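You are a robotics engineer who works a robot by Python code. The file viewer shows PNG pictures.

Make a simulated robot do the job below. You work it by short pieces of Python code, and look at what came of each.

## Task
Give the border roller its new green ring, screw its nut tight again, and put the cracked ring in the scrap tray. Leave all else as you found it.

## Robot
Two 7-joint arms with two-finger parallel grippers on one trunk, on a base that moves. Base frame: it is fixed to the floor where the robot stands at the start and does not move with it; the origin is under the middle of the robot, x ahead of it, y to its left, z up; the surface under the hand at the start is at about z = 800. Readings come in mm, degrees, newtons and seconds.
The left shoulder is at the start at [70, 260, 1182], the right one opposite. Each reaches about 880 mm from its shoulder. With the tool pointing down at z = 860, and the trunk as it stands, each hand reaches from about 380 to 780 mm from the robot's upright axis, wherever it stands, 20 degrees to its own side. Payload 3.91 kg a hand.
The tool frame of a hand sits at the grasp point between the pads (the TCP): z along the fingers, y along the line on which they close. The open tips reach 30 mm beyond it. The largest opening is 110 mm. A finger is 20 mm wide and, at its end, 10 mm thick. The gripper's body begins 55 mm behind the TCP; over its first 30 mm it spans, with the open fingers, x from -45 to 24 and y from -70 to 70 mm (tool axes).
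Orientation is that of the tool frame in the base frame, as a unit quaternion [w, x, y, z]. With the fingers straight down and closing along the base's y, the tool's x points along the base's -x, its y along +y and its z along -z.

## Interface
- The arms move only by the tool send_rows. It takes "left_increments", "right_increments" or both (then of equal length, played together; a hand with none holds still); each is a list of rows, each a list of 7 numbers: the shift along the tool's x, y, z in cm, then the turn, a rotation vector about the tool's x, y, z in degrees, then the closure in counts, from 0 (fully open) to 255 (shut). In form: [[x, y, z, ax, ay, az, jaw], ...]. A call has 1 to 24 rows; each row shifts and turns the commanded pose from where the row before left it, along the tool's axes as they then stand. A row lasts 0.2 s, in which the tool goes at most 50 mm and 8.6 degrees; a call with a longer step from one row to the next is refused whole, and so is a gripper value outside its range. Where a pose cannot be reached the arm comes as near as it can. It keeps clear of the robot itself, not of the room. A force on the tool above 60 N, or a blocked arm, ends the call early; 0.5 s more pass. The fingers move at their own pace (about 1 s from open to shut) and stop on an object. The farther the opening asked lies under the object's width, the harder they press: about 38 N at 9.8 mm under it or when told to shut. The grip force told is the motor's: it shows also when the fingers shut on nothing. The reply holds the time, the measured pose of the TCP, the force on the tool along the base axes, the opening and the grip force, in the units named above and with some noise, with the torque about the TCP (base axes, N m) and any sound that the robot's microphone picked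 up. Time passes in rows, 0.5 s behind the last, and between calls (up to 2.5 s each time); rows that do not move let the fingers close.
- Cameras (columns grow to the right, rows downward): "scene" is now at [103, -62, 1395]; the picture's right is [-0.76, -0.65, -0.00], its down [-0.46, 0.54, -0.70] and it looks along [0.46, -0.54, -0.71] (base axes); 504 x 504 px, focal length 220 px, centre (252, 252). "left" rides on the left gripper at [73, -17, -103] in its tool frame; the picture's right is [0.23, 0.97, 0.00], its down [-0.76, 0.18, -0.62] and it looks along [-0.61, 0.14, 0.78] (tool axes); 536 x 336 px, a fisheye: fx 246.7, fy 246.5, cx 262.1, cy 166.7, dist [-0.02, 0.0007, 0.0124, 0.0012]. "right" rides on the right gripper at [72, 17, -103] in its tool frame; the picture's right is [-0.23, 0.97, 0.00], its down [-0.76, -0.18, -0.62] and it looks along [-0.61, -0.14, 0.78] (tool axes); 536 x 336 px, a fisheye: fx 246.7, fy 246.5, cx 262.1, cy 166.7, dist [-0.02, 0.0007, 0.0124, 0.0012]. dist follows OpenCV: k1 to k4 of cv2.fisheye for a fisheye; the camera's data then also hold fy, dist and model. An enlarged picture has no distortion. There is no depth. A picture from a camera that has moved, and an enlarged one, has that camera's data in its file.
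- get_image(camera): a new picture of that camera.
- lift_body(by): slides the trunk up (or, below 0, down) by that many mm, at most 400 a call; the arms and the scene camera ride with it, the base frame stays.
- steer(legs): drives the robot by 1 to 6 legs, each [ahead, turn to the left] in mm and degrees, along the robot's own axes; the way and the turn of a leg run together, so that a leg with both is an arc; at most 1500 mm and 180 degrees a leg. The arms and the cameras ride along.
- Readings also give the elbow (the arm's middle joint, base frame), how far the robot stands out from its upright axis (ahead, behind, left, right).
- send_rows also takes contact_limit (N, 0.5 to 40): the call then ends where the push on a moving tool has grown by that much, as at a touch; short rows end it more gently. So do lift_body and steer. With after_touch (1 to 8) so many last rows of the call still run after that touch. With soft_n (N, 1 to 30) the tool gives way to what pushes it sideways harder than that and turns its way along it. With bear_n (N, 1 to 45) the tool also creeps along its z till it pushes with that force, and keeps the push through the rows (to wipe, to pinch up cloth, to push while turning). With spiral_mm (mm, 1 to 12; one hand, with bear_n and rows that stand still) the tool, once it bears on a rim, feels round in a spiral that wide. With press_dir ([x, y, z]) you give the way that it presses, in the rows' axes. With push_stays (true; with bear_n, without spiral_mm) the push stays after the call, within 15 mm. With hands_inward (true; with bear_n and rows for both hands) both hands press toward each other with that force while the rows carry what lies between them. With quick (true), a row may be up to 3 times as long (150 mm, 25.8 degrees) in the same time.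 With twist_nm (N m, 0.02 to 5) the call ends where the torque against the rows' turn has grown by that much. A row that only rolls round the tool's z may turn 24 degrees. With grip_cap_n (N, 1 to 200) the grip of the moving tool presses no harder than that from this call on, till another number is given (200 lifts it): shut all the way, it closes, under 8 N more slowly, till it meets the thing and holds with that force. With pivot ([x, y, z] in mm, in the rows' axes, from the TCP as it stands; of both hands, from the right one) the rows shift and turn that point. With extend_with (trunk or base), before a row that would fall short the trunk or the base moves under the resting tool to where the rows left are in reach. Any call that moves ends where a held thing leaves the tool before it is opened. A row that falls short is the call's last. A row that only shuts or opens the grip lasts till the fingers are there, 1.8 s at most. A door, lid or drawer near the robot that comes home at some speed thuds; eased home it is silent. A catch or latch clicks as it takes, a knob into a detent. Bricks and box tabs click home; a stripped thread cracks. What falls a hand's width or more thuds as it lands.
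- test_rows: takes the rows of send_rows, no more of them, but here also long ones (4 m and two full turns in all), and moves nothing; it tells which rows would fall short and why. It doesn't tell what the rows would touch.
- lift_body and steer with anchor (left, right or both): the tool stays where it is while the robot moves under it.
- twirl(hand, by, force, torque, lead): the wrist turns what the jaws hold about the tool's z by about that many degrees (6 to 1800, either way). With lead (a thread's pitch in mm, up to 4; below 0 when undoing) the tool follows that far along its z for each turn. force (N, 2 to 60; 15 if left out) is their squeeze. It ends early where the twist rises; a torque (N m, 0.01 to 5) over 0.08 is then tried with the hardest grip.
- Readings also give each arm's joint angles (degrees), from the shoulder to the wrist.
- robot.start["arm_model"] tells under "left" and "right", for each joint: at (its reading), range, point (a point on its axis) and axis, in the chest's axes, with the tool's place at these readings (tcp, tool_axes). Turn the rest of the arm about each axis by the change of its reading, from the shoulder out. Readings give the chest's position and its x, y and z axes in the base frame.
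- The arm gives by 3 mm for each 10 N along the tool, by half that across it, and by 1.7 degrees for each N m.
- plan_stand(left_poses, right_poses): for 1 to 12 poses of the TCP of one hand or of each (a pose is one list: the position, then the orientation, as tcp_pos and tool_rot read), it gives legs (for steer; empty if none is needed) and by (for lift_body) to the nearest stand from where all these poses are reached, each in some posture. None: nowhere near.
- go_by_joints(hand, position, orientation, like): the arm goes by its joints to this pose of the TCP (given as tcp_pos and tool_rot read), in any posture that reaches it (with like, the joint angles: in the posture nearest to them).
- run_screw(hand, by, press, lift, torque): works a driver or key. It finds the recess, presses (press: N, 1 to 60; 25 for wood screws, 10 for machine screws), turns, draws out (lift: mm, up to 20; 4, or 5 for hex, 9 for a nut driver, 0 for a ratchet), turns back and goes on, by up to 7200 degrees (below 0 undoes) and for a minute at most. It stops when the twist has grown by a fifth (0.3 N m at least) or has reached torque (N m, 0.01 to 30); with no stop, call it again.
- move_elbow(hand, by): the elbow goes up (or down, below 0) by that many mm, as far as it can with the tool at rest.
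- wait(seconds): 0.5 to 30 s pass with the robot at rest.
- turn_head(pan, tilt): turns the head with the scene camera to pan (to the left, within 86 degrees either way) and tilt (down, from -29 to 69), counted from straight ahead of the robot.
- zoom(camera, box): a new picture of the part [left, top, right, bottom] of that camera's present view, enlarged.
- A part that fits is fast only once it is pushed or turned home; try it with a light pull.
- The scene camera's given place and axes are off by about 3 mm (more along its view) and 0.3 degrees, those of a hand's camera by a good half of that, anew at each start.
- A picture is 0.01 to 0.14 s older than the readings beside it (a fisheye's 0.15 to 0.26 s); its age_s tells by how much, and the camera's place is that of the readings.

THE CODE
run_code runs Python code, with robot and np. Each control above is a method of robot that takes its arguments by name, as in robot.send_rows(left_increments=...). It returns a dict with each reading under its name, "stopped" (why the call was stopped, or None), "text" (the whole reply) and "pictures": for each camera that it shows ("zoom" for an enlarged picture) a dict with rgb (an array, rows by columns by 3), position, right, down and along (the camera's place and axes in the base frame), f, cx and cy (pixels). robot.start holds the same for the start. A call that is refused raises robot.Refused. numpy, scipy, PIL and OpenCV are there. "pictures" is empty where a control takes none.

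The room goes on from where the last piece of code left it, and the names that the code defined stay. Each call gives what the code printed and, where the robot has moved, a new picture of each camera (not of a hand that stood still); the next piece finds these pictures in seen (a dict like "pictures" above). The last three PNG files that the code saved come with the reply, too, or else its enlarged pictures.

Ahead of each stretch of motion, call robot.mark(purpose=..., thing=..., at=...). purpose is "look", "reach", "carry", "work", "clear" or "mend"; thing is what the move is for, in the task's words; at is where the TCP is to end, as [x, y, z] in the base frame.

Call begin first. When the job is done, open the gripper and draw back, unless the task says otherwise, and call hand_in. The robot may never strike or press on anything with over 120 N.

Request:
begin()

```text
The code runs in /workdir/runs/start0.
time: 0.0
left_tcp_pos: [314.9, -30.5, 1080.6]
left_tool_rot: [-0.001, 0.0, 1.0, 0.0]
left_ft_force: [-0.5, -0.2, -1.1]
left_wrist_torque: [0.01, -0.04, -0.02]
left_grip_width: 110.0
left_finger_force: 0.1
left_joint angles: [119.9, -4.7, -83.7, 120.4, -76.7, 27.2, -140.0]
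left_elbow: [392.8, 200.7, 1369.8]
right_tcp_pos: [391.3, -452.4, 1040.4]
right_tool_rot: [-0.001, 0.0, 1.0, 0.0]
right_ft_force: [0.1, 1.5, -0.4]
right_wrist_torque: [0.0, -0.03, 0.01]
right_grip_width: 110.1
right_finger_force: 0.1
right_joint angles: [-23.7, 124.8, 21.8, 123.9, -66.5, 22.5, 142.5]
right_elbow: [186.8, -562.0, 1377.5]
trunk travel left (down, up): [-692.0, 248.0]
robot x, y, heading: [-0.4, -4.1, 0.0]
stands out: [477.0, 284.0, 323.0, 649.0]
chest position: [0.9, -0.3, 1181.8]
chest axes: [[1.0, 0.0, -0.0001], [0.0, 1.0, 0.0002], [0.0001, -0.0002, 1.0]]
head pan, tilt: [-49.5, 45.2]
at 0 s; pictures: scene, right, left
```

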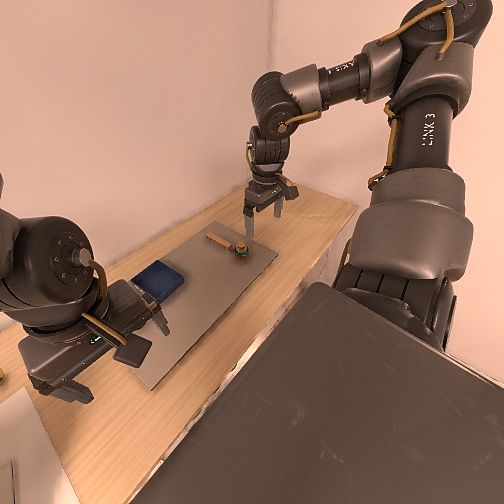

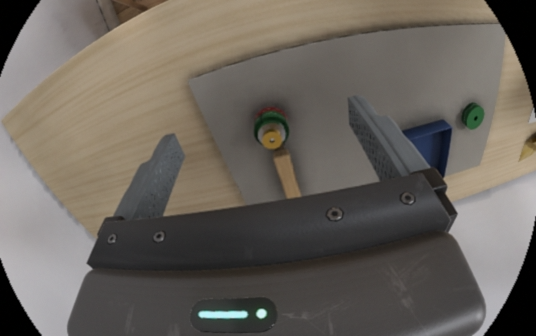

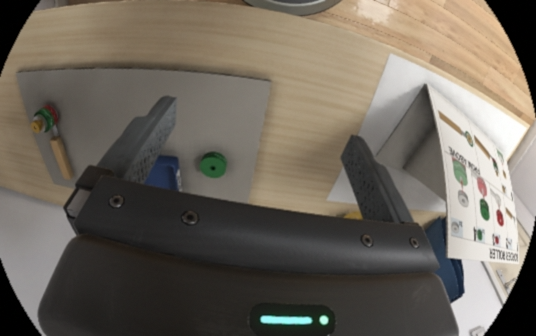

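```python
print(robot.start.keys())
for k,v in robot.start['pictures'].items():
    print(k,{a:b for a,b in v.items() if a!='rgb'})
print(robot.start['arm_model'])
z1=robot.zoom(camera='scene',box=[195,215,265,285])
z2=robot.zoom(camera='right',box=[225,95,325,195])
z3=robot.zoom(camera='left',box=[400,70,536,280])
print(z1['text'])
```

```text
dict_keys(['stopped', 'text', 'time', 'left_tcp_pos', 'left_tool_rot', 'left_ft_force', 'left_wrist_torque', 'left_grip_width', 'left_finger_force', 'left_joint angles', 'left_elbow', 'right_tcp_pos', 'right_tool_rot', 'right_ft_force', 'right_wrist_torque', 'right_grip_width', 'right_finger_force', 'right_joint angles', 'right_elbow', 'trunk travel left (down, up)', 'robot x, y, heading', 'stands out', 'chest position', 'chest axes', 'head pan, tilt', 'pictures', 'arm_model'])
scene {'position': array([ 103.,  -62., 1395.]), 'right': array([-7.600e-01, -6.499e-01, -1.000e-04]), 'down': array([-0.4611,  0.5393, -0.7047]), 'along': array([ 0.458 , -0.5356, -0.7095]), 'f': 219.9, 'cx': 252.0, 'cy': 252.0, 'age_s': 0.024}
right {'position': array([ 318.6, -436.6, 1144.8]), 'right': array([2.301e-01, 9.732e-01, 5.000e-04]), 'down': array([ 0.762 , -0.1805,  0.6218]), 'along': array([ 0.6052, -0.1427, -0.7831]), 'f': 246.7, 'cx': 262.1, 'cy': 166.7, 'fy': 246.5, 'dist': array([-0.02  ,  0.0007,  0.0124,  0.0012]), 'model': 'fisheye', 'age_s': 0.198}
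left {'position': array([ 241.2,  -47.7, 1180.9]), 'right': array([-2.276e-01,  9.737e-01,  1.000e-04]), 'down': array([0.7628, 0.1783, 0.6215]), 'along': array([ 0.6052,  0.1416, -0.7834]), 'f': 246.7, 'cx': 262.1, 'cy': 166.7, 'fy': 246.5, 'dist': array([-0.02  ,  0.0007,  0.0124,  0.0012]), 'model': 'fisheye', 'age_s': 0.214}
{'left': {'at': [119.88, -4.65, -83.74, 120.42, -76.68, 27.15, -140.0], 'range': [[-66.0, 170.0], [-23.0, 147.0], [-147.0, 147.0], [2.0, 144.0], [-84.0, 84.0], [-115.0, 115.0], [-172.0, 172.0]], 'point': [[69.8, 188.1, 0.0], [69.8, 260.4, 0.0], [167.9, 251.2, 56.4], [393.0, 199.1, 189.7], [287.7, -7.4, 156.3], [314.8, -30.1, 87.3], [314.7, -30.2, 32.3]], 'axis': [[0.0, -1.0, 0.0002], [-0.4983, 0.0002, 0.867], [-0.8641, 0.081, -0.4967], [0.4877, -0.1088, -0.8662], [-0.6822, 0.5716, -0.4559], [0.6424, 0.7664, -0.0006], [0.0007, 0.0001, 1.0]], 'slides': [False, False, False, False, False, False, False], 'tcp': [314.6, -30.2, -102.7], 'tool_axes': [[-1.0, -0.0005, 0.0007], [-0.0005, 1.0, -0.0001], [-0.0007, -0.0001, -1.0]]}, 'right': {'at': [-23.66, 124.83, 21.83, 123.86, -66.5, 22.49, 142.47], 'range': [[-66.0, 170.0], [-23.0, 147.0], [-147.0, 147.0], [2.0, 144.0], [-84.0, 84.0], [-115.0, 115.0], [-172.0, 172.0]], 'point': [[69.8, -187.5, 0.1], [69.8, -259.9, 0.1], [95.8, -353.0, 59.6], [186.7, -563.8, 195.3], [367.3, -434.3, 121.6], [390.8, -452.4, 50.0], [390.8, -452.4, -5.0]], 'axis': [[0.0, -1.0, 0.0002], [-0.916, 0.0001, 0.4011], [0.2291, -0.8207, 0.5234], [-0.0349, 0.5304, 0.847], [0.7322, -0.5632, 0.3829], [0.6098, 0.7925, -0.0003], [0.0001, -0.0005, -1.0]], 'slides': [False, False, False, False, False, False, False], 'tcp': [390.8, -452.5, -140.0], 'tool_axes': [[-1.0, 0.0008, -0.0001], [0.0008, 1.0, -0.0005], [0.0001, -0.0005, -1.0]]}}
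7.20 times; it has an f, cx and cy of its own
at 0 s; pictures: 002_zoom.png, 003_zoom.png, 004_zoom.png
```

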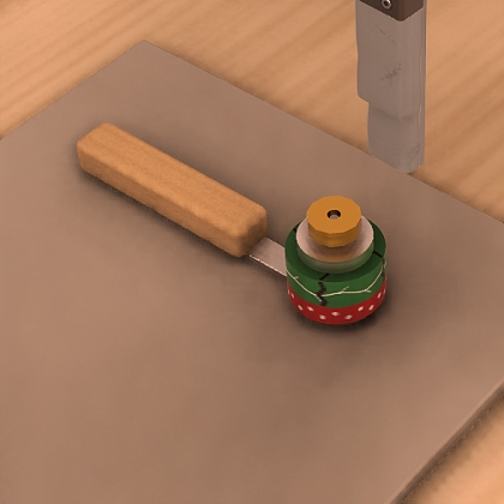

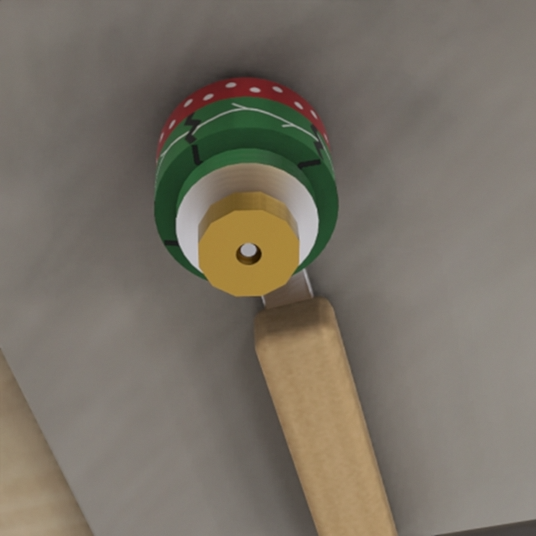

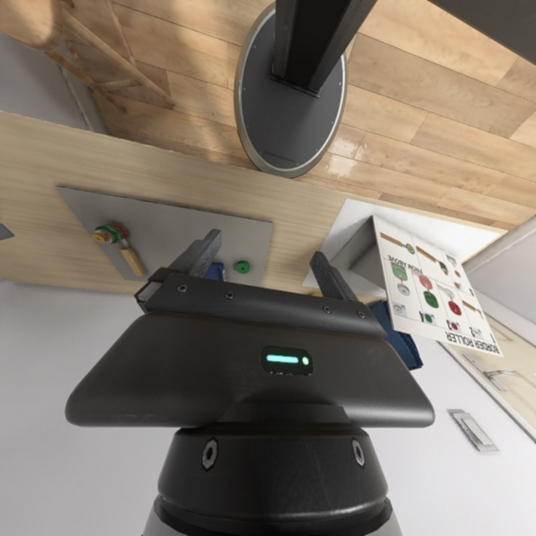

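```python
from PIL import Image
z=robot.zoom(camera='left',box=[430,100,520,260])
print(z['text'],{a:b for a,b in z['pictures']['zoom'].items() if a!='rgb'})
Image.fromarray(z['pictures']['zoom']['rgb']).rotate(180).resize((1072,1072),Image.LANCZOS).save('card.png')
z=robot.zoom(camera='left',box=[185,140,240,190])
Image.fromarray(z['pictures']['zoom']['rgb']).save('newring.png')
zl_ring=z['pictures']['zoom']
z=robot.zoom(camera='scene',box=[90,230,200,340])
Image.fromarray(z['pictures']['zoom']['rgb']).save('tray.png')
```

```text
1.88 times; it has an f, cx and cy of its own {'position': array([ 241.2,  -47.7, 1180.9]), 'right': array([-2.276e-01,  9.737e-01,  1.000e-04]), 'down': array([0.7628, 0.1783, 0.6215]), 'along': array([ 0.6052,  0.1416, -0.7834]), 'f': 464.4, 'cx': -361.6, 'cy': 217.8, 'age_s': 0.214}
at 0 s; pictures: card.png, newring.png, tray.png
```

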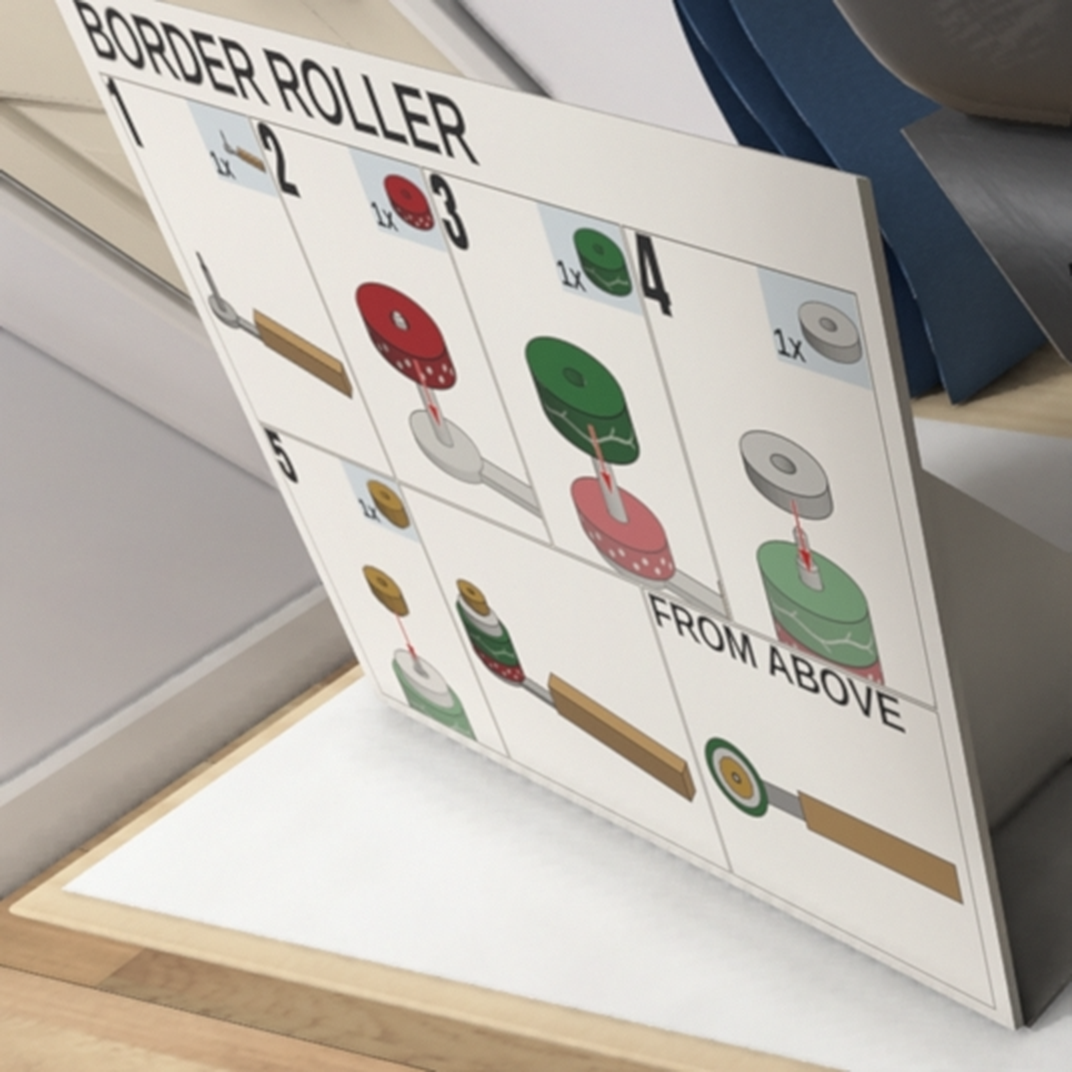

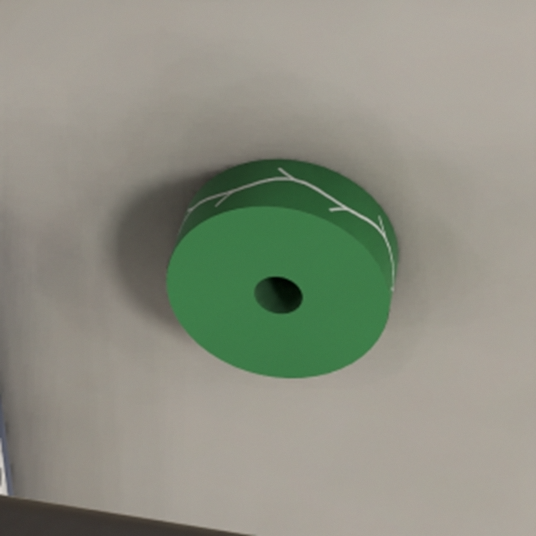

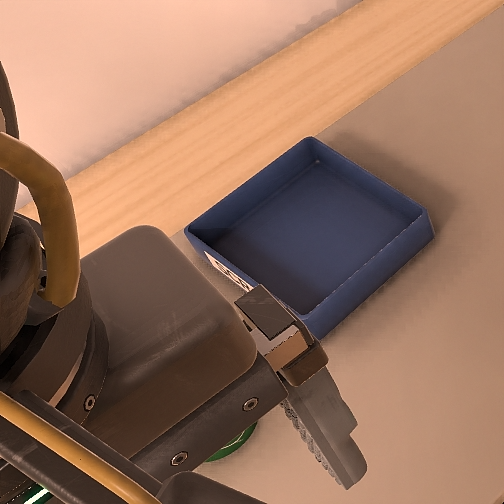

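```python
import cv2
from scipy.spatial.transform import Rotation as Rot
def ray(p,u,v):
    if p.get('model')=='fisheye':
        K=np.array([[p['f'],0,p['cx']],[0,p['fy'],p['cy']],[0,0,1.]])
        x,y=cv2.fisheye.undistortPoints(np.array([[[u,v]]],float),K,np.array(p['dist']))[0,0]
    else:
        x=(u-p['cx'])/p['f'];y=(v-p['cy'])/p.get('fy',p['f'])
    d=np.array(p['along'])+x*np.array(p['right'])+y*np.array(p['down'])
    return np.array(p['position'],float),d/np.linalg.norm(d)
def proj(p,P):
    P=np.atleast_2d(P)-p['position']
    c=np.stack([P@p['right'],P@p['down'],P@p['along']],1)
    if p.get('model')=='fisheye':
        r=np.hypot(c[:,0],c[:,1]);th=np.arctan2(r,c[:,2]);k=p['dist']
        td=th*(1+k[0]*th**2+k[1]*th**4+k[2]*th**6+k[3]*th**8)
        return np.stack([p['cx']+p['f']*td*c[:,0]/r,p['cy']+p['fy']*td*c[:,1]/r],1)
    return np.stack([p['cx']+p['f']*c[:,0]/c[:,2],p['cy']+p.get('fy',p['f'])*c[:,1]/c[:,2]],1)
def onz(p,u,v,z):
    o,d=ray(p,u,v);return o+d*(z-o[2])/d[2]
def tri(obs):
    A=np.zeros((3,3));b=np.zeros(3);rs=[]
    for p,u,v in obs:
        o,d=ray(p,u,v);M=np.eye(3)-np.outer(d,d);A+=M;b+=M@o;rs.append((o,M))
    X=np.linalg.solve(A,b)
    return X,[round(float(np.linalg.norm(M@(X-o))),2) for o,M in rs]
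def Z(cam,box,name=None,s=2):
    p=robot.zoom(camera=cam,box=[int(round(b)) for b in box])['pictures']['zoom']
    if name:
        im=Image.fromarray(p['rgb']);im.resize((im.width*s,im.height*s),Image.BICUBIC).save(name)
    return p
np.set_printoptions(precision=2,suppress=True)
zs=Z('scene',[224,232,260,268],'a.png')
zr=Z('right',[243,100,299,156],'b.png')
zl=Z('left',[26,98,66,138],'c.png')
for p in (zs,zr,zl): print(p['rgb'].shape,p['f'],p['cx'],p['cy'])
```

```text
(504, 504, 3) 3078.0 392.0 280.0
(536, 536, 3) 1999.6 192.7 591.5
(536, 536, 3) 1158.8 1742.4 609.9
at 0 s; pictures: a.png, b.png, c.png
```

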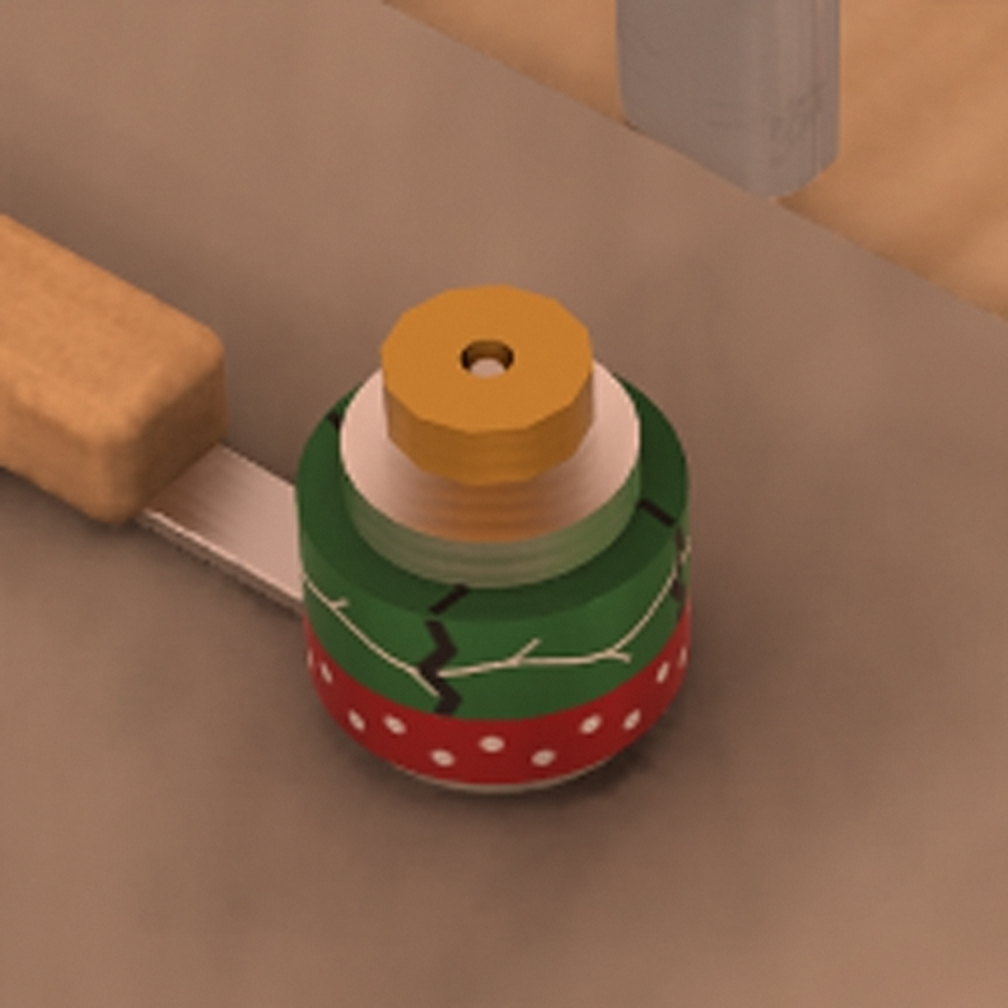

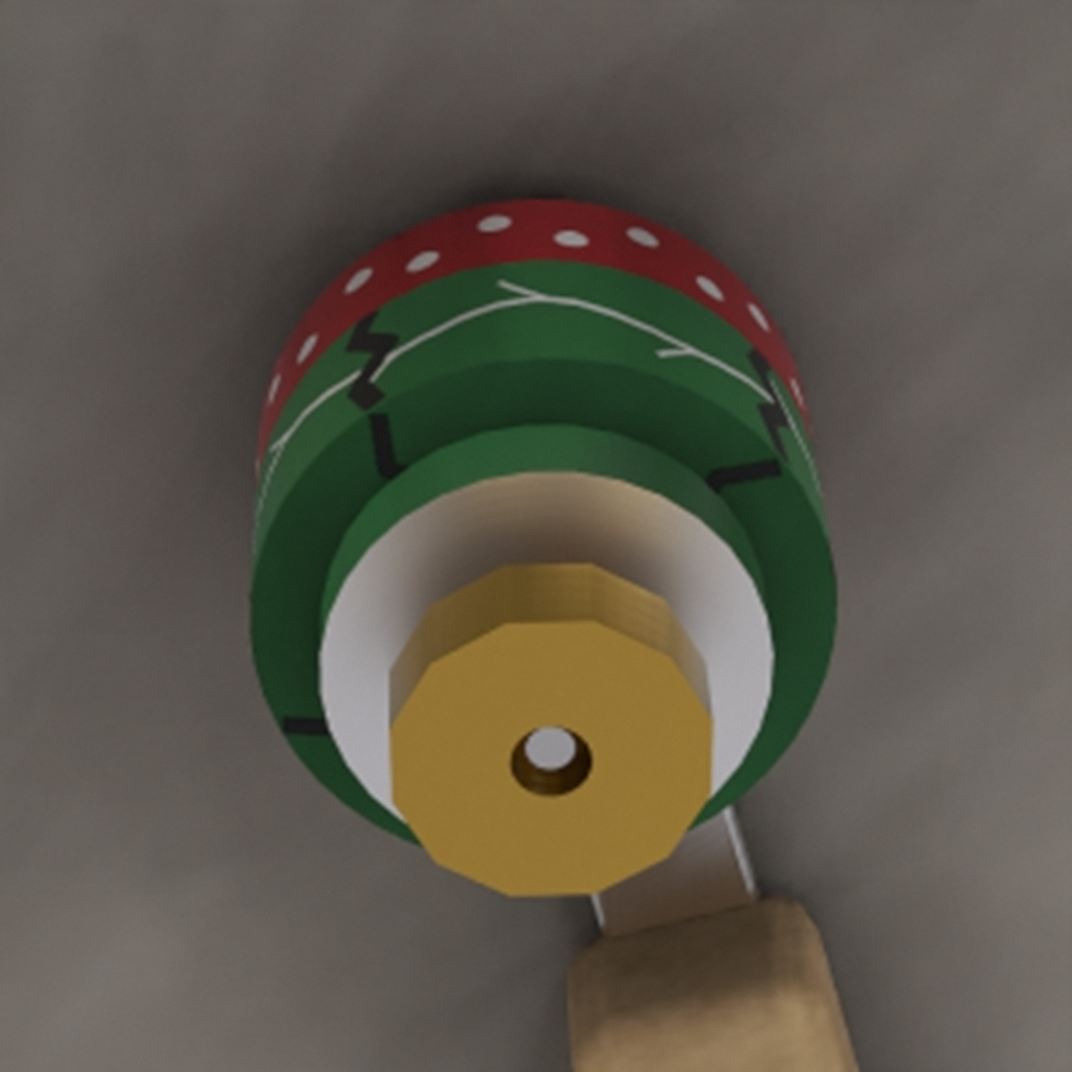

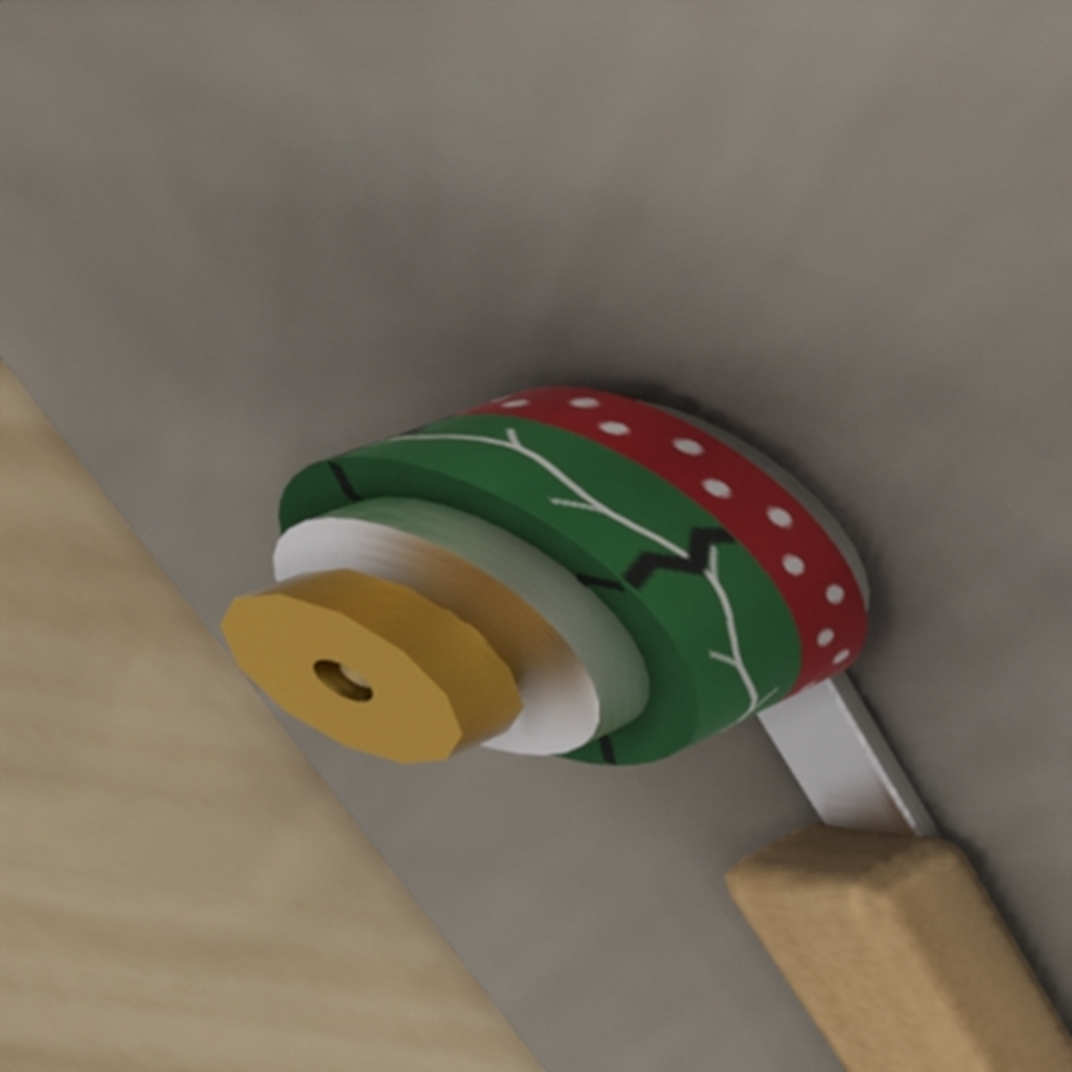

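```python
obs=[(zs,488/2,358/2),(zr,551.5/2,761.5/2),(zl,343/2,680.5/2)]
print(tri(obs)); print(tri(obs[:2])); print(tri(obs[1:]));print(tri([obs[0],obs[2]]))
from scipy.optimize import least_squares
def fitcirc(p,pts,z,s=2):
    P=np.array([onz(p,u/s,v/s,z)[:2] for u,v in pts])
    r=least_squares(lambda x:np.linalg.norm(P-x[:2],axis=1)-x[2],[*P.mean(0),15])
    return r.x,np.abs(r.fun).max()
def fitzr(p,pts,c,z0,s=2):
    def f(x):
        P=np.array([onz(p,u/s,v/s,x[0])[:2] for u,v in pts]);return np.linalg.norm(P-c,axis=1)-x[1]
    r=least_squares(f,[z0,15]);return r.x,np.abs(r.fun).max()
N,_=tri(obs)
cr=onz(zr,551.5/2,761.5/2,N[2]);cs=onz(zs,488/2,358/2,N[2]);cl=onz(zl,343/2,680.5/2,N[2]);print(cr,cs,cl)
nut=[(505,623),(592,621),(667,657),(712,720),(713,794),(672,857),(596,895),(510,897),(434,862),(391,798),(390,726),(431,661)]
print('nut',fitcirc(zr,nut,N[2]))
print([round(float(np.degrees(np.arctan2(*(onz(zr,u/2,v/2,N[2])-cr)[1::-1]))),1) for u,v in nut])
print('hole',fitcirc(zr,[(510,762),(593,761),(551,726),(551,797)],N[2]))
print('washer top',fitzr(zr,[(320,670),(773,660),(545,471),(400,517),(700,521),(370,795),(730,778)],cr[:2],850))
print('washer bot',fitzr(zr,[(545,423),(405,467),(707,485),(345,535)],cr[:2],850))
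print('green top',fitzr(zr,[(250,610),(837,600),(545,357),(410,843),(700,824),(300,762),(790,742)],cr[:2],850))
print('green bot',fitzr(zr,[(545,260),(370,312),(755,348),(275,425)],cr[:2],850))
print('red bot',fitzr(zr,[(540,198),(400,231),(700,245),(300,315),(780,330)],cr[:2],850))
print('scene')
print('washer top',fitzr(zs,[(340,432),(640,432),(490,542),(380,368),(595,358)],cs[:2],850))
print('green top',fitzr(zs,[(296,490),(689,480),(490,620),(350,390),(620,377)],cs[:2],850))
def zfront(p,u,v,c,r,s=2):
    o,d=ray(p,u/s,v/s);a=d[:2]@d[:2];b=2*d[:2]@(o[:2]-c);cc=(o[:2]-c)@(o[:2]-c)-r*r
    t=(-b-np.sqrt(b*b-4*a*cc))/2/a;return (o+t*d)[2]
for nm,u,v,r in [('nut bot',490,484,12.3),('washer top',490,542,18),('washer bot',490,587,18),('g top',490,620,24),('g bot',492,719,24),('r bot',495,784,24)]:
    print(nm,zfront(zs,u,v,cs[:2],r))
```

```text
(array([ 494.25, -464.12,  865.22]), [1.72, 0.37, 2.08])
(array([ 494.67, -463.85,  866.45]), [0.66, 0.66])
(array([ 493.67, -464.17,  864.55]), [1.22, 1.22])
(array([ 494.65, -464.91,  864.4 ]), [1.89, 1.89])
[ 494.68 -464.03  865.22] [ 496.4  -464.95  865.22] [ 491.61 -462.6   865.22]
nut (array([ 494.81, -464.08,   13.76]), np.float64(0.18005698781757573))
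[-176.0, 154.4, 124.3, 93.7, 63.4, 34.3, 3.9, -26.5, -57.3, -88.2, -117.7, -147.1]
hole (array([ 494.7 , -464.03,    3.43]), np.float64(0.014720361857075925))
washer top (array([851.34,  19.32]), np.float64(0.20955500562947194))
washer bot (array([842.44,  19.02]), np.float64(0.10188035887249924))
green top (array([843.06,  25.4 ]), np.float64(0.16541493608468372))
green bot (array([824.7,  25.3]), np.float64(0.025389600842068205))
red bot (array([812.86,  25.61]), np.float64(0.10627553788392063))
scene
washer top (array([851.81,  19.14]), np.float64(0.3069617707684422))
green top (array([843.86,  25.08]), np.float64(0.33369895090840984))
nut bot 855.1507752721328
washer top 850.5874546796008
washer bot 842.5726821304513
g top 842.7748660506954
g bot 824.7148616818623
r bot 812.5258157523234
at 0 s; pictures: none, as the robot has not moved
```

```python
hs=Z('scene',[200,216,256,272],'a.png')
hr=Z('right',[255,140,320,205],'b.png')
hl=Z('left',[35,125,95,195],'c.png')
```

```text
at 0 s; pictures: a.png, b.png, c.png
```

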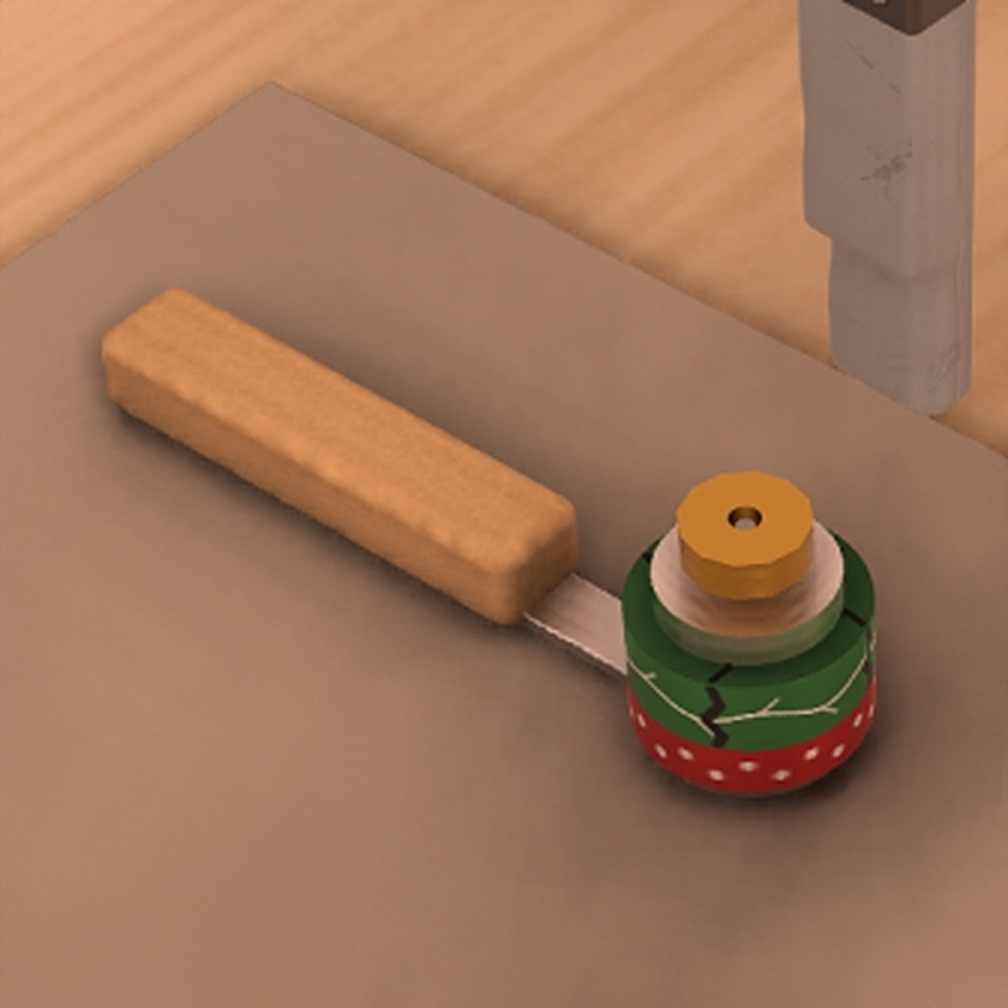

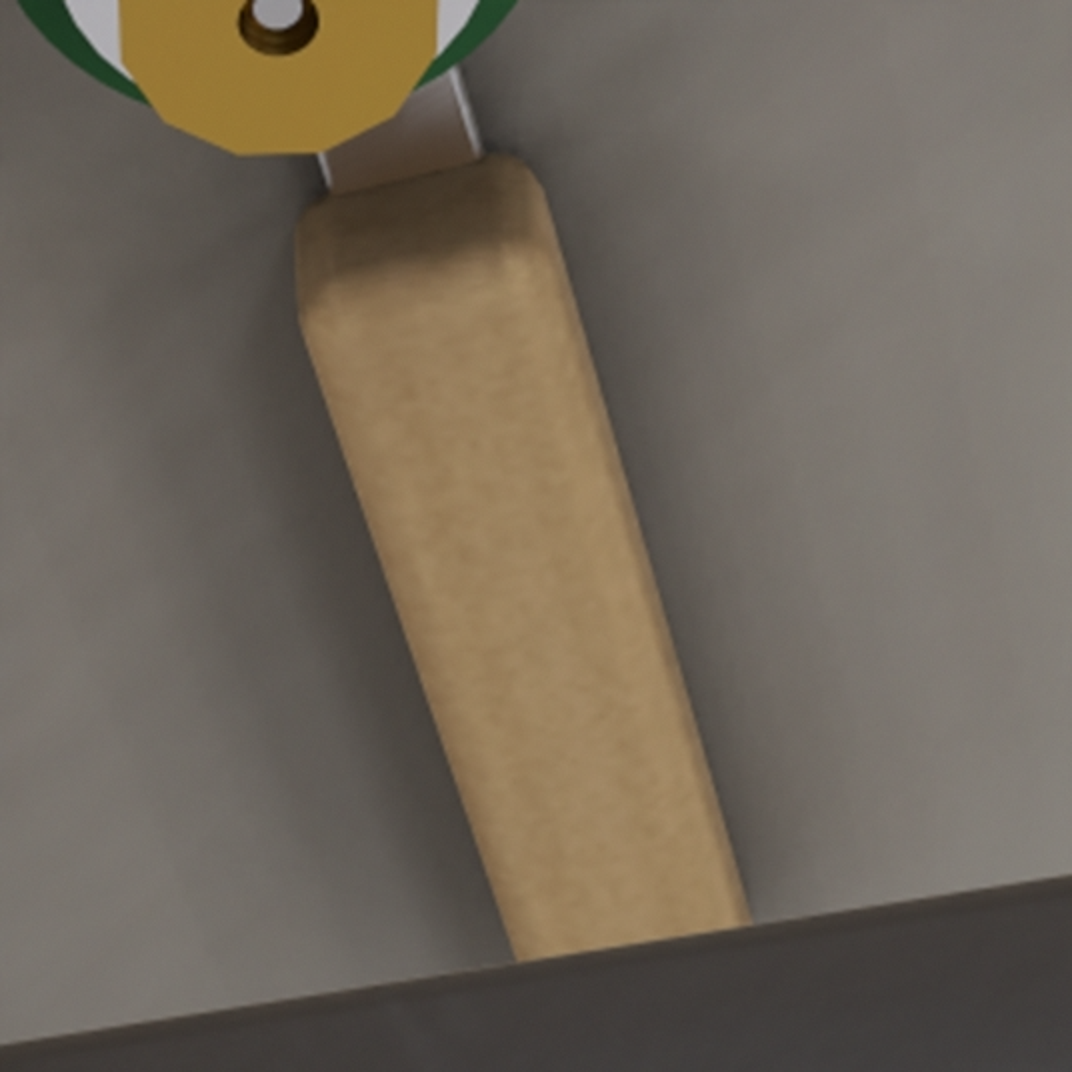

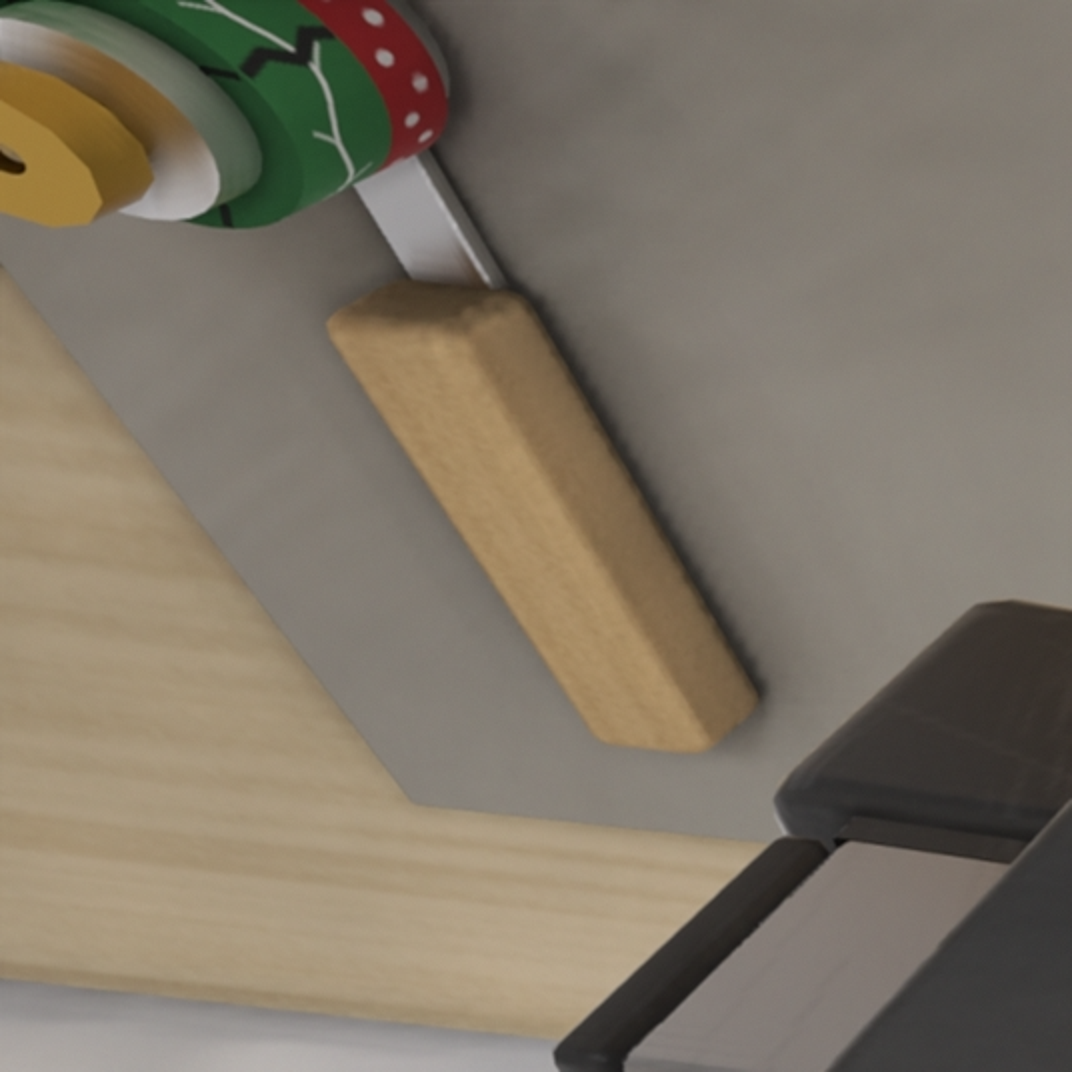

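```python
gr=Z('right',[458,98,490,132],'a2.png')
tr=Z('right',[395,110,465,180],'b2.png')
ts=Z('scene',[120,250,195,325],'c2.png')
```

```text
at 0 s; pictures: a2.png, b2.png, c2.png
```

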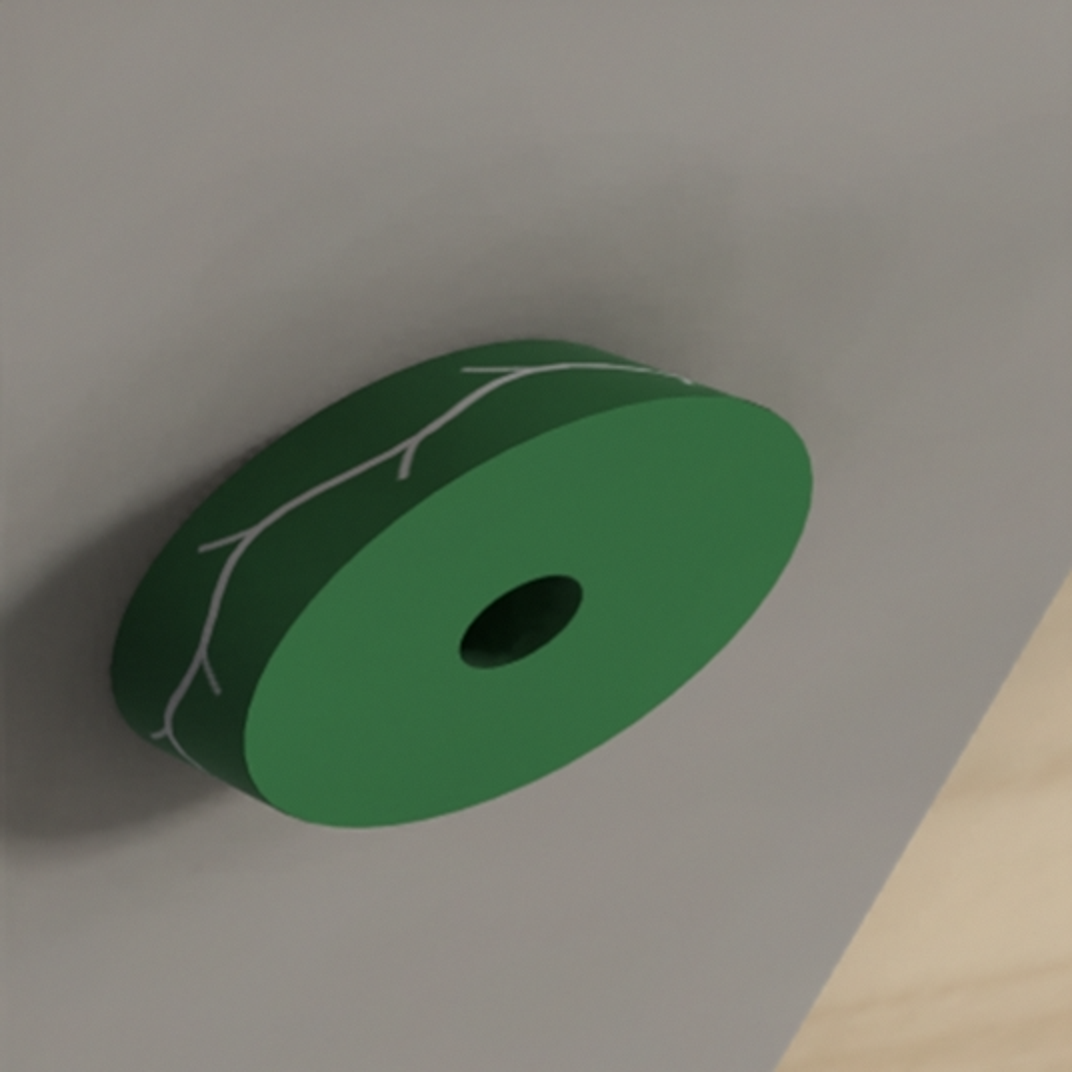

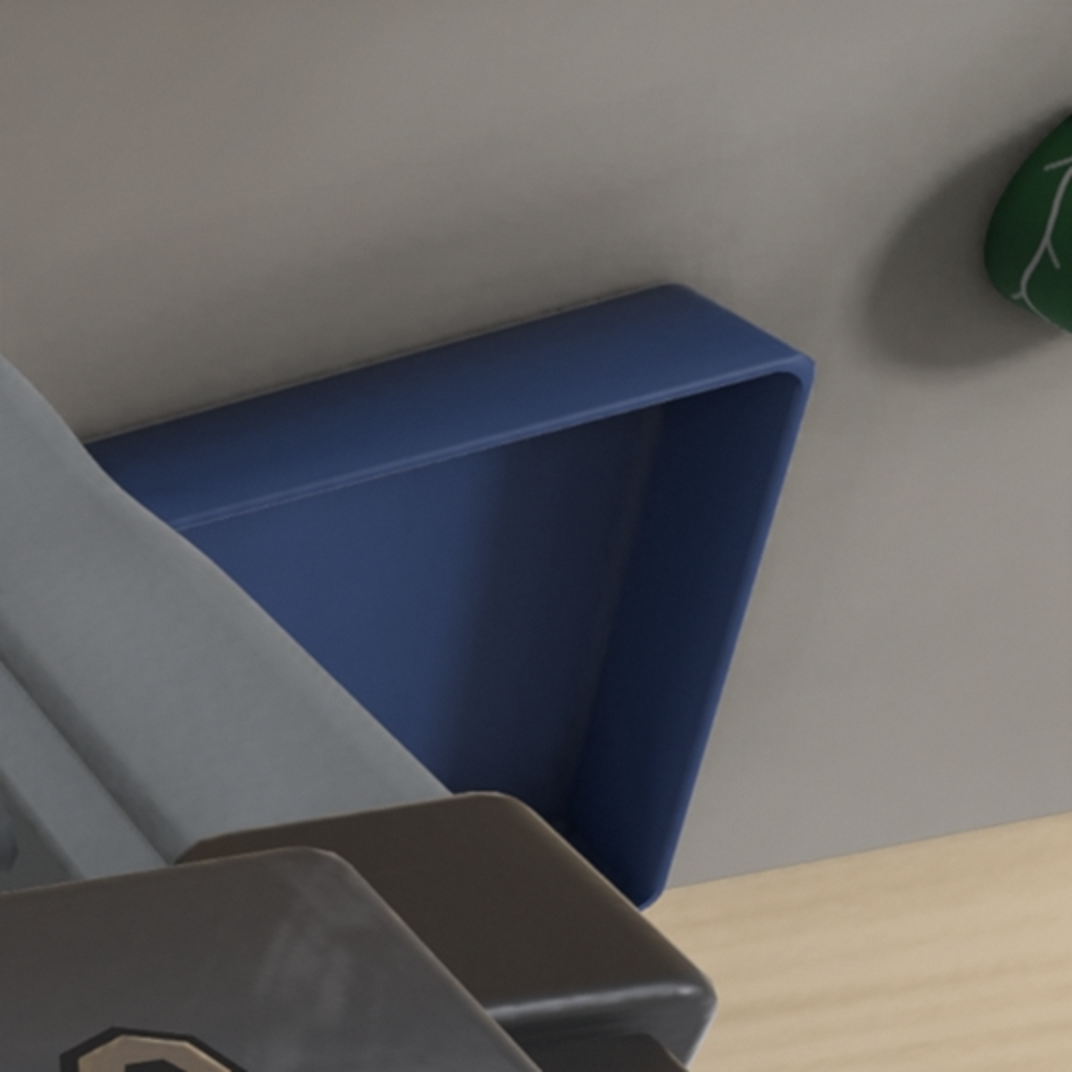

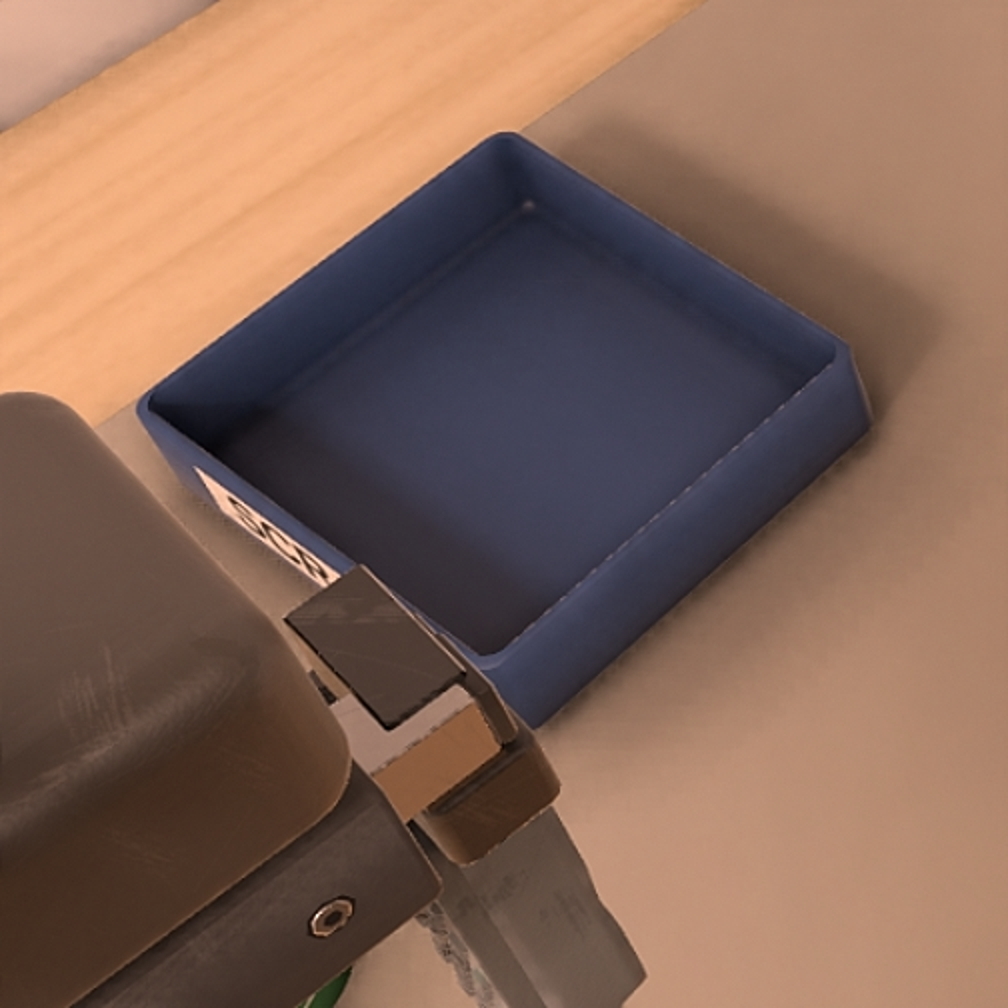

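```python
S=robot.start['pictures']
G,e=tri([(gr,521/2,622/2),(zl_ring,278.5,295)]);print('new ring',G,e)
print(fitcirc(gr,[(244,745),(350,827),(812,485),(690,397),(400,515),(660,703)],G[2]))
print('hole',fitcirc(gr,[(459,650),(485,668),(583,597),(558,575),(500,593),(545,648)],G[2]))
print(fitcirc(zl_ring,[(166,278),(265,207),(391,302),(292,378)],G[2],1))
cg=onz(gr,521/2,622/2,G[2]);print('bot',fitzr(gr,[(110,672),(535,339),(280,433),(170,535),(400,367)],cg[:2],800))
print('mat far corner',tri([(hs,273/2,82/2),(hl,413/2,803/2)]))
print('mat near corner',tri([(S['scene'],279,255),(S['right'],188,79),(S['left'],17,70)]))
print('mat near left corner',tri([(S['scene'],151,390),(S['right'],504,24),(S['left'],271,80)]))
print('neck',tri([(hs,527/2,613/2),(hr,478/2,156/2),(hl,494/2,286/2)]),tri([(hs,575/2,573/2),(hr,329/2,190/2),(hl,412/2,279/2)]))
print('handle far L top',tri([(hs,104/2,343/2),(hl,710/2,750/2)]),'far R top',tri([(hs,175/2,289/2),(hl,598/2,738/2)]))
print('handle near L top',tri([(hs,502/2,570/2),(hl,465/2,330/2),(hr,525/2,265/2)]),'near R top',tri([(hs,572/2,507/2),(hl,328/2,323/2),(hr,302/2,322/2)]))
for uv in [(302,330),(518,958),(540,290),(735,925)]: print(onz(hr,uv[0]/2,uv[1]/2,823))
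print('tray',tri([(ts,495/2,668/2),(tr,812/2,364/2)]),tri([(ts,138/2,405/2),(tr,655/2,903/2)]))
for uv in [(495,668),(138,405),(505,130),(850,350)]: print(onz(ts,uv[0]/2,uv[1]/2,836))
print('table',[onz(S['scene'],u,v,803) for u,v in [(358,206),(297,181),(130,496),(190,218),(5,330)]])
w=Z('scene',[130,100,400,370],'a.png')
```

```text
new ring [542.76 -72.35 825.47] [1.77, 1.77]
(array([544.81, -71.11,  25.38]), np.float64(0.1768718017122417))
hole (array([544.89, -70.94,   5.66]), np.float64(0.28133798466500526))
(array([540.54, -72.31,  25.23]), np.float64(0.24271275556895944))
bot (array([806.61,  25.18]), np.float64(0.11590372987589959))
mat far corner (array([ 743.06, -558.57,  794.93]), [1.48, 1.48])
mat near corner (array([ 397.69, -567.58,  798.55]), [2.85, 1.22, 3.35])
mat near left corner (array([363.58,  -8.18, 806.32]), [4.27, 1.68, 5.77])
neck (array([ 549.45, -453.37,  810.26]), [2.61, 0.55, 2.8]) (array([ 550.59, -468.91,  810.27]), [2.26, 0.36, 2.08])
handle far L top (array([ 681.61, -453.33,  812.98]), [1.35, 1.35]) far R top (array([ 676.22, -471.44,  819.69]), [1.88, 1.88])
handle near L top (array([ 553.18, -450.58,  822.93]), [2.23, 3.61, 1.72]) near R top (array([ 554.12, -473.13,  825.36]), [1.54, 2.42, 0.92])
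[ 557.97 -473.42  823.  ]
[ 652.81 -467.37  823.  ]
[ 558.56 -449.06  823.  ]
[ 653.22 -442.18  823.  ]
tray (array([ 543.44, -149.95,  842.73]), [0.43, 0.43]) (array([ 668.04, -135.6 ,  842.59]), [0.88, 0.88])
[ 548.26 -150.99  836.  ]
[ 676.06 -136.64  836.  ]
[ 688.05 -242.99  836.  ]
[ 561.55 -256.3   836.  ]
table [array([  301.1 , -1074.78,   803.  ]), array([  657.37, -1097.06,   803.  ]), array([249.08, 106.06, 803.  ]), array([ 836.03, -491.57,  803.  ]), array([811.48, 176.  , 803.  ])]
at 0 s; pictures: a.png
```

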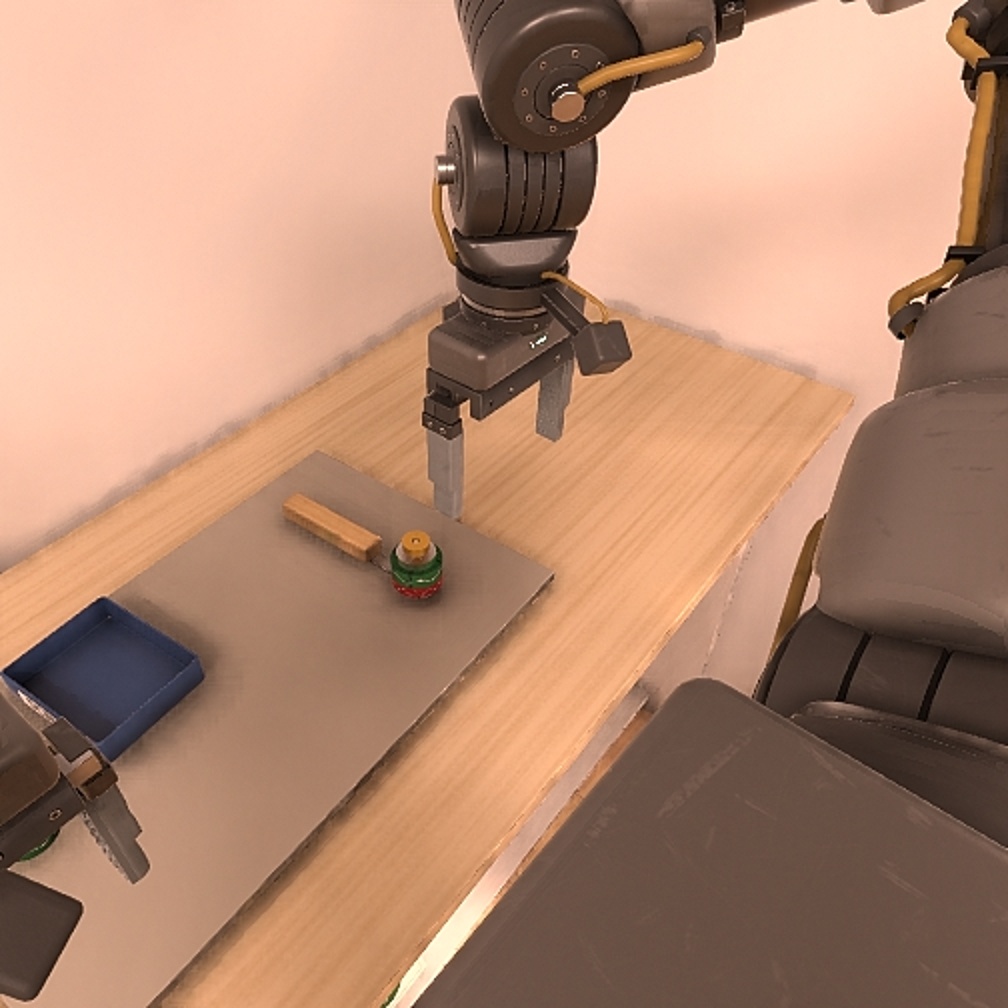

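```python
a=Z('right',[85,0,185,60],'a.png')
b=Z('scene',[260,150,400,330],'b.png')
print('table corner',tri([(S['scene'],358,206),(S['right'],2,122)]))
p=z3['pictures']['zoom'];print(p['f'],p['cx'],p['cy'])
for uv in [(170,105),(122,114),(71,5),(290,178),(235,90),(347,75),(275,3),(105,130),(88,85)]: print(uv,onz(p,*uv,0),onz(p,*uv,200))
for uv in [(0,111),(300,178),(505,230)]: print('edge',onz(p,*uv,800))
def quat(R): 
    q=Rot.from_matrix(R).as_quat();return [float(q[3]),float(q[0]),float(q[1]),float(q[2])]
def mat(q): return Rot.from_quat([q[1],q[2],q[3],q[0]]).as_matrix()
R0=np.diag([-1.,1,-1])
def Rz(a): return Rot.from_euler('z',a,degrees=True).as_matrix()
def Ry(a): return Rot.from_euler('y',a,degrees=True).as_matrix()
def down(yaw,lean=0): return Rz(yaw)@Ry(lean)@R0
L=[[494.5,-464,885]+quat(down(0)),[494.5,-464,930]+quat(down(0)),[610,-195,845]+quat(down(0)),[543,-72,840]+quat(down(0))]
Rr=[[660,-455,838]+quat(down(3.5,15))]
print(robot.plan_stand(left_poses=L,right_poses=Rr))
print(robot.plan_stand(left_poses=Rr,right_poses=L[:2]))
```

```text
table corner (array([  301.94, -1078.01,   803.01]), [1.68, 1.68])
125.0 267.8 267.8
(170, 105) [  85.37 -679.65    0.  ] [ 111.76 -572.62  200.  ]
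(122, 114) [ 189.43 -973.3     0.  ] [ 198.2  -816.54  200.  ]
(71, 5) [ -120.48 -1045.58     0.  ] [ -59.23 -876.58  200.  ]
(290, 178) [257.31 131.32   0.  ] [254.59 101.   200.  ]
(235, 90) [ -56.31 -307.98    0.  ] [  -5.92 -263.89  200.  ]
(347, 75) [-243.89  280.09    0.  ] [-161.73  224.58  200.  ]
(275, 3) [-334.54 -148.94    0.  ] [-237.03 -131.79  200.  ]
(105, 130) [  290.02 -1111.56     0.  ] [ 281.75 -931.38  200.  ]
(88, 85) [  113.55 -1108.09     0.  ] [ 135.17 -928.5   200.  ]
edge [ 274.33 -575.99  800.  ]
edge [240.76  34.17 800.  ]
edge [218.7  711.38 800.  ]
{'stopped': None, 'text': 'legs: [[0.0, -71.6], [237.2, 0.0], [0.0, 56.6]]\nby: 0.0', 'legs': [[0.0, -71.6], [237.2, 0.0], [0.0, 56.6]], 'by': 0.0, 'pictures': {}}
{'stopped': None, 'text': 'legs: [[0.0, -76.0], [309.2, 0.0], [0.0, 46.0]]\nby: -100.0', 'legs': [[0.0, -76.0], [309.2, 0.0], [0.0, 46.0]], 'by': -100.0, 'pictures': {}}
at 0 s; pictures: scene, a.png, b.png
```

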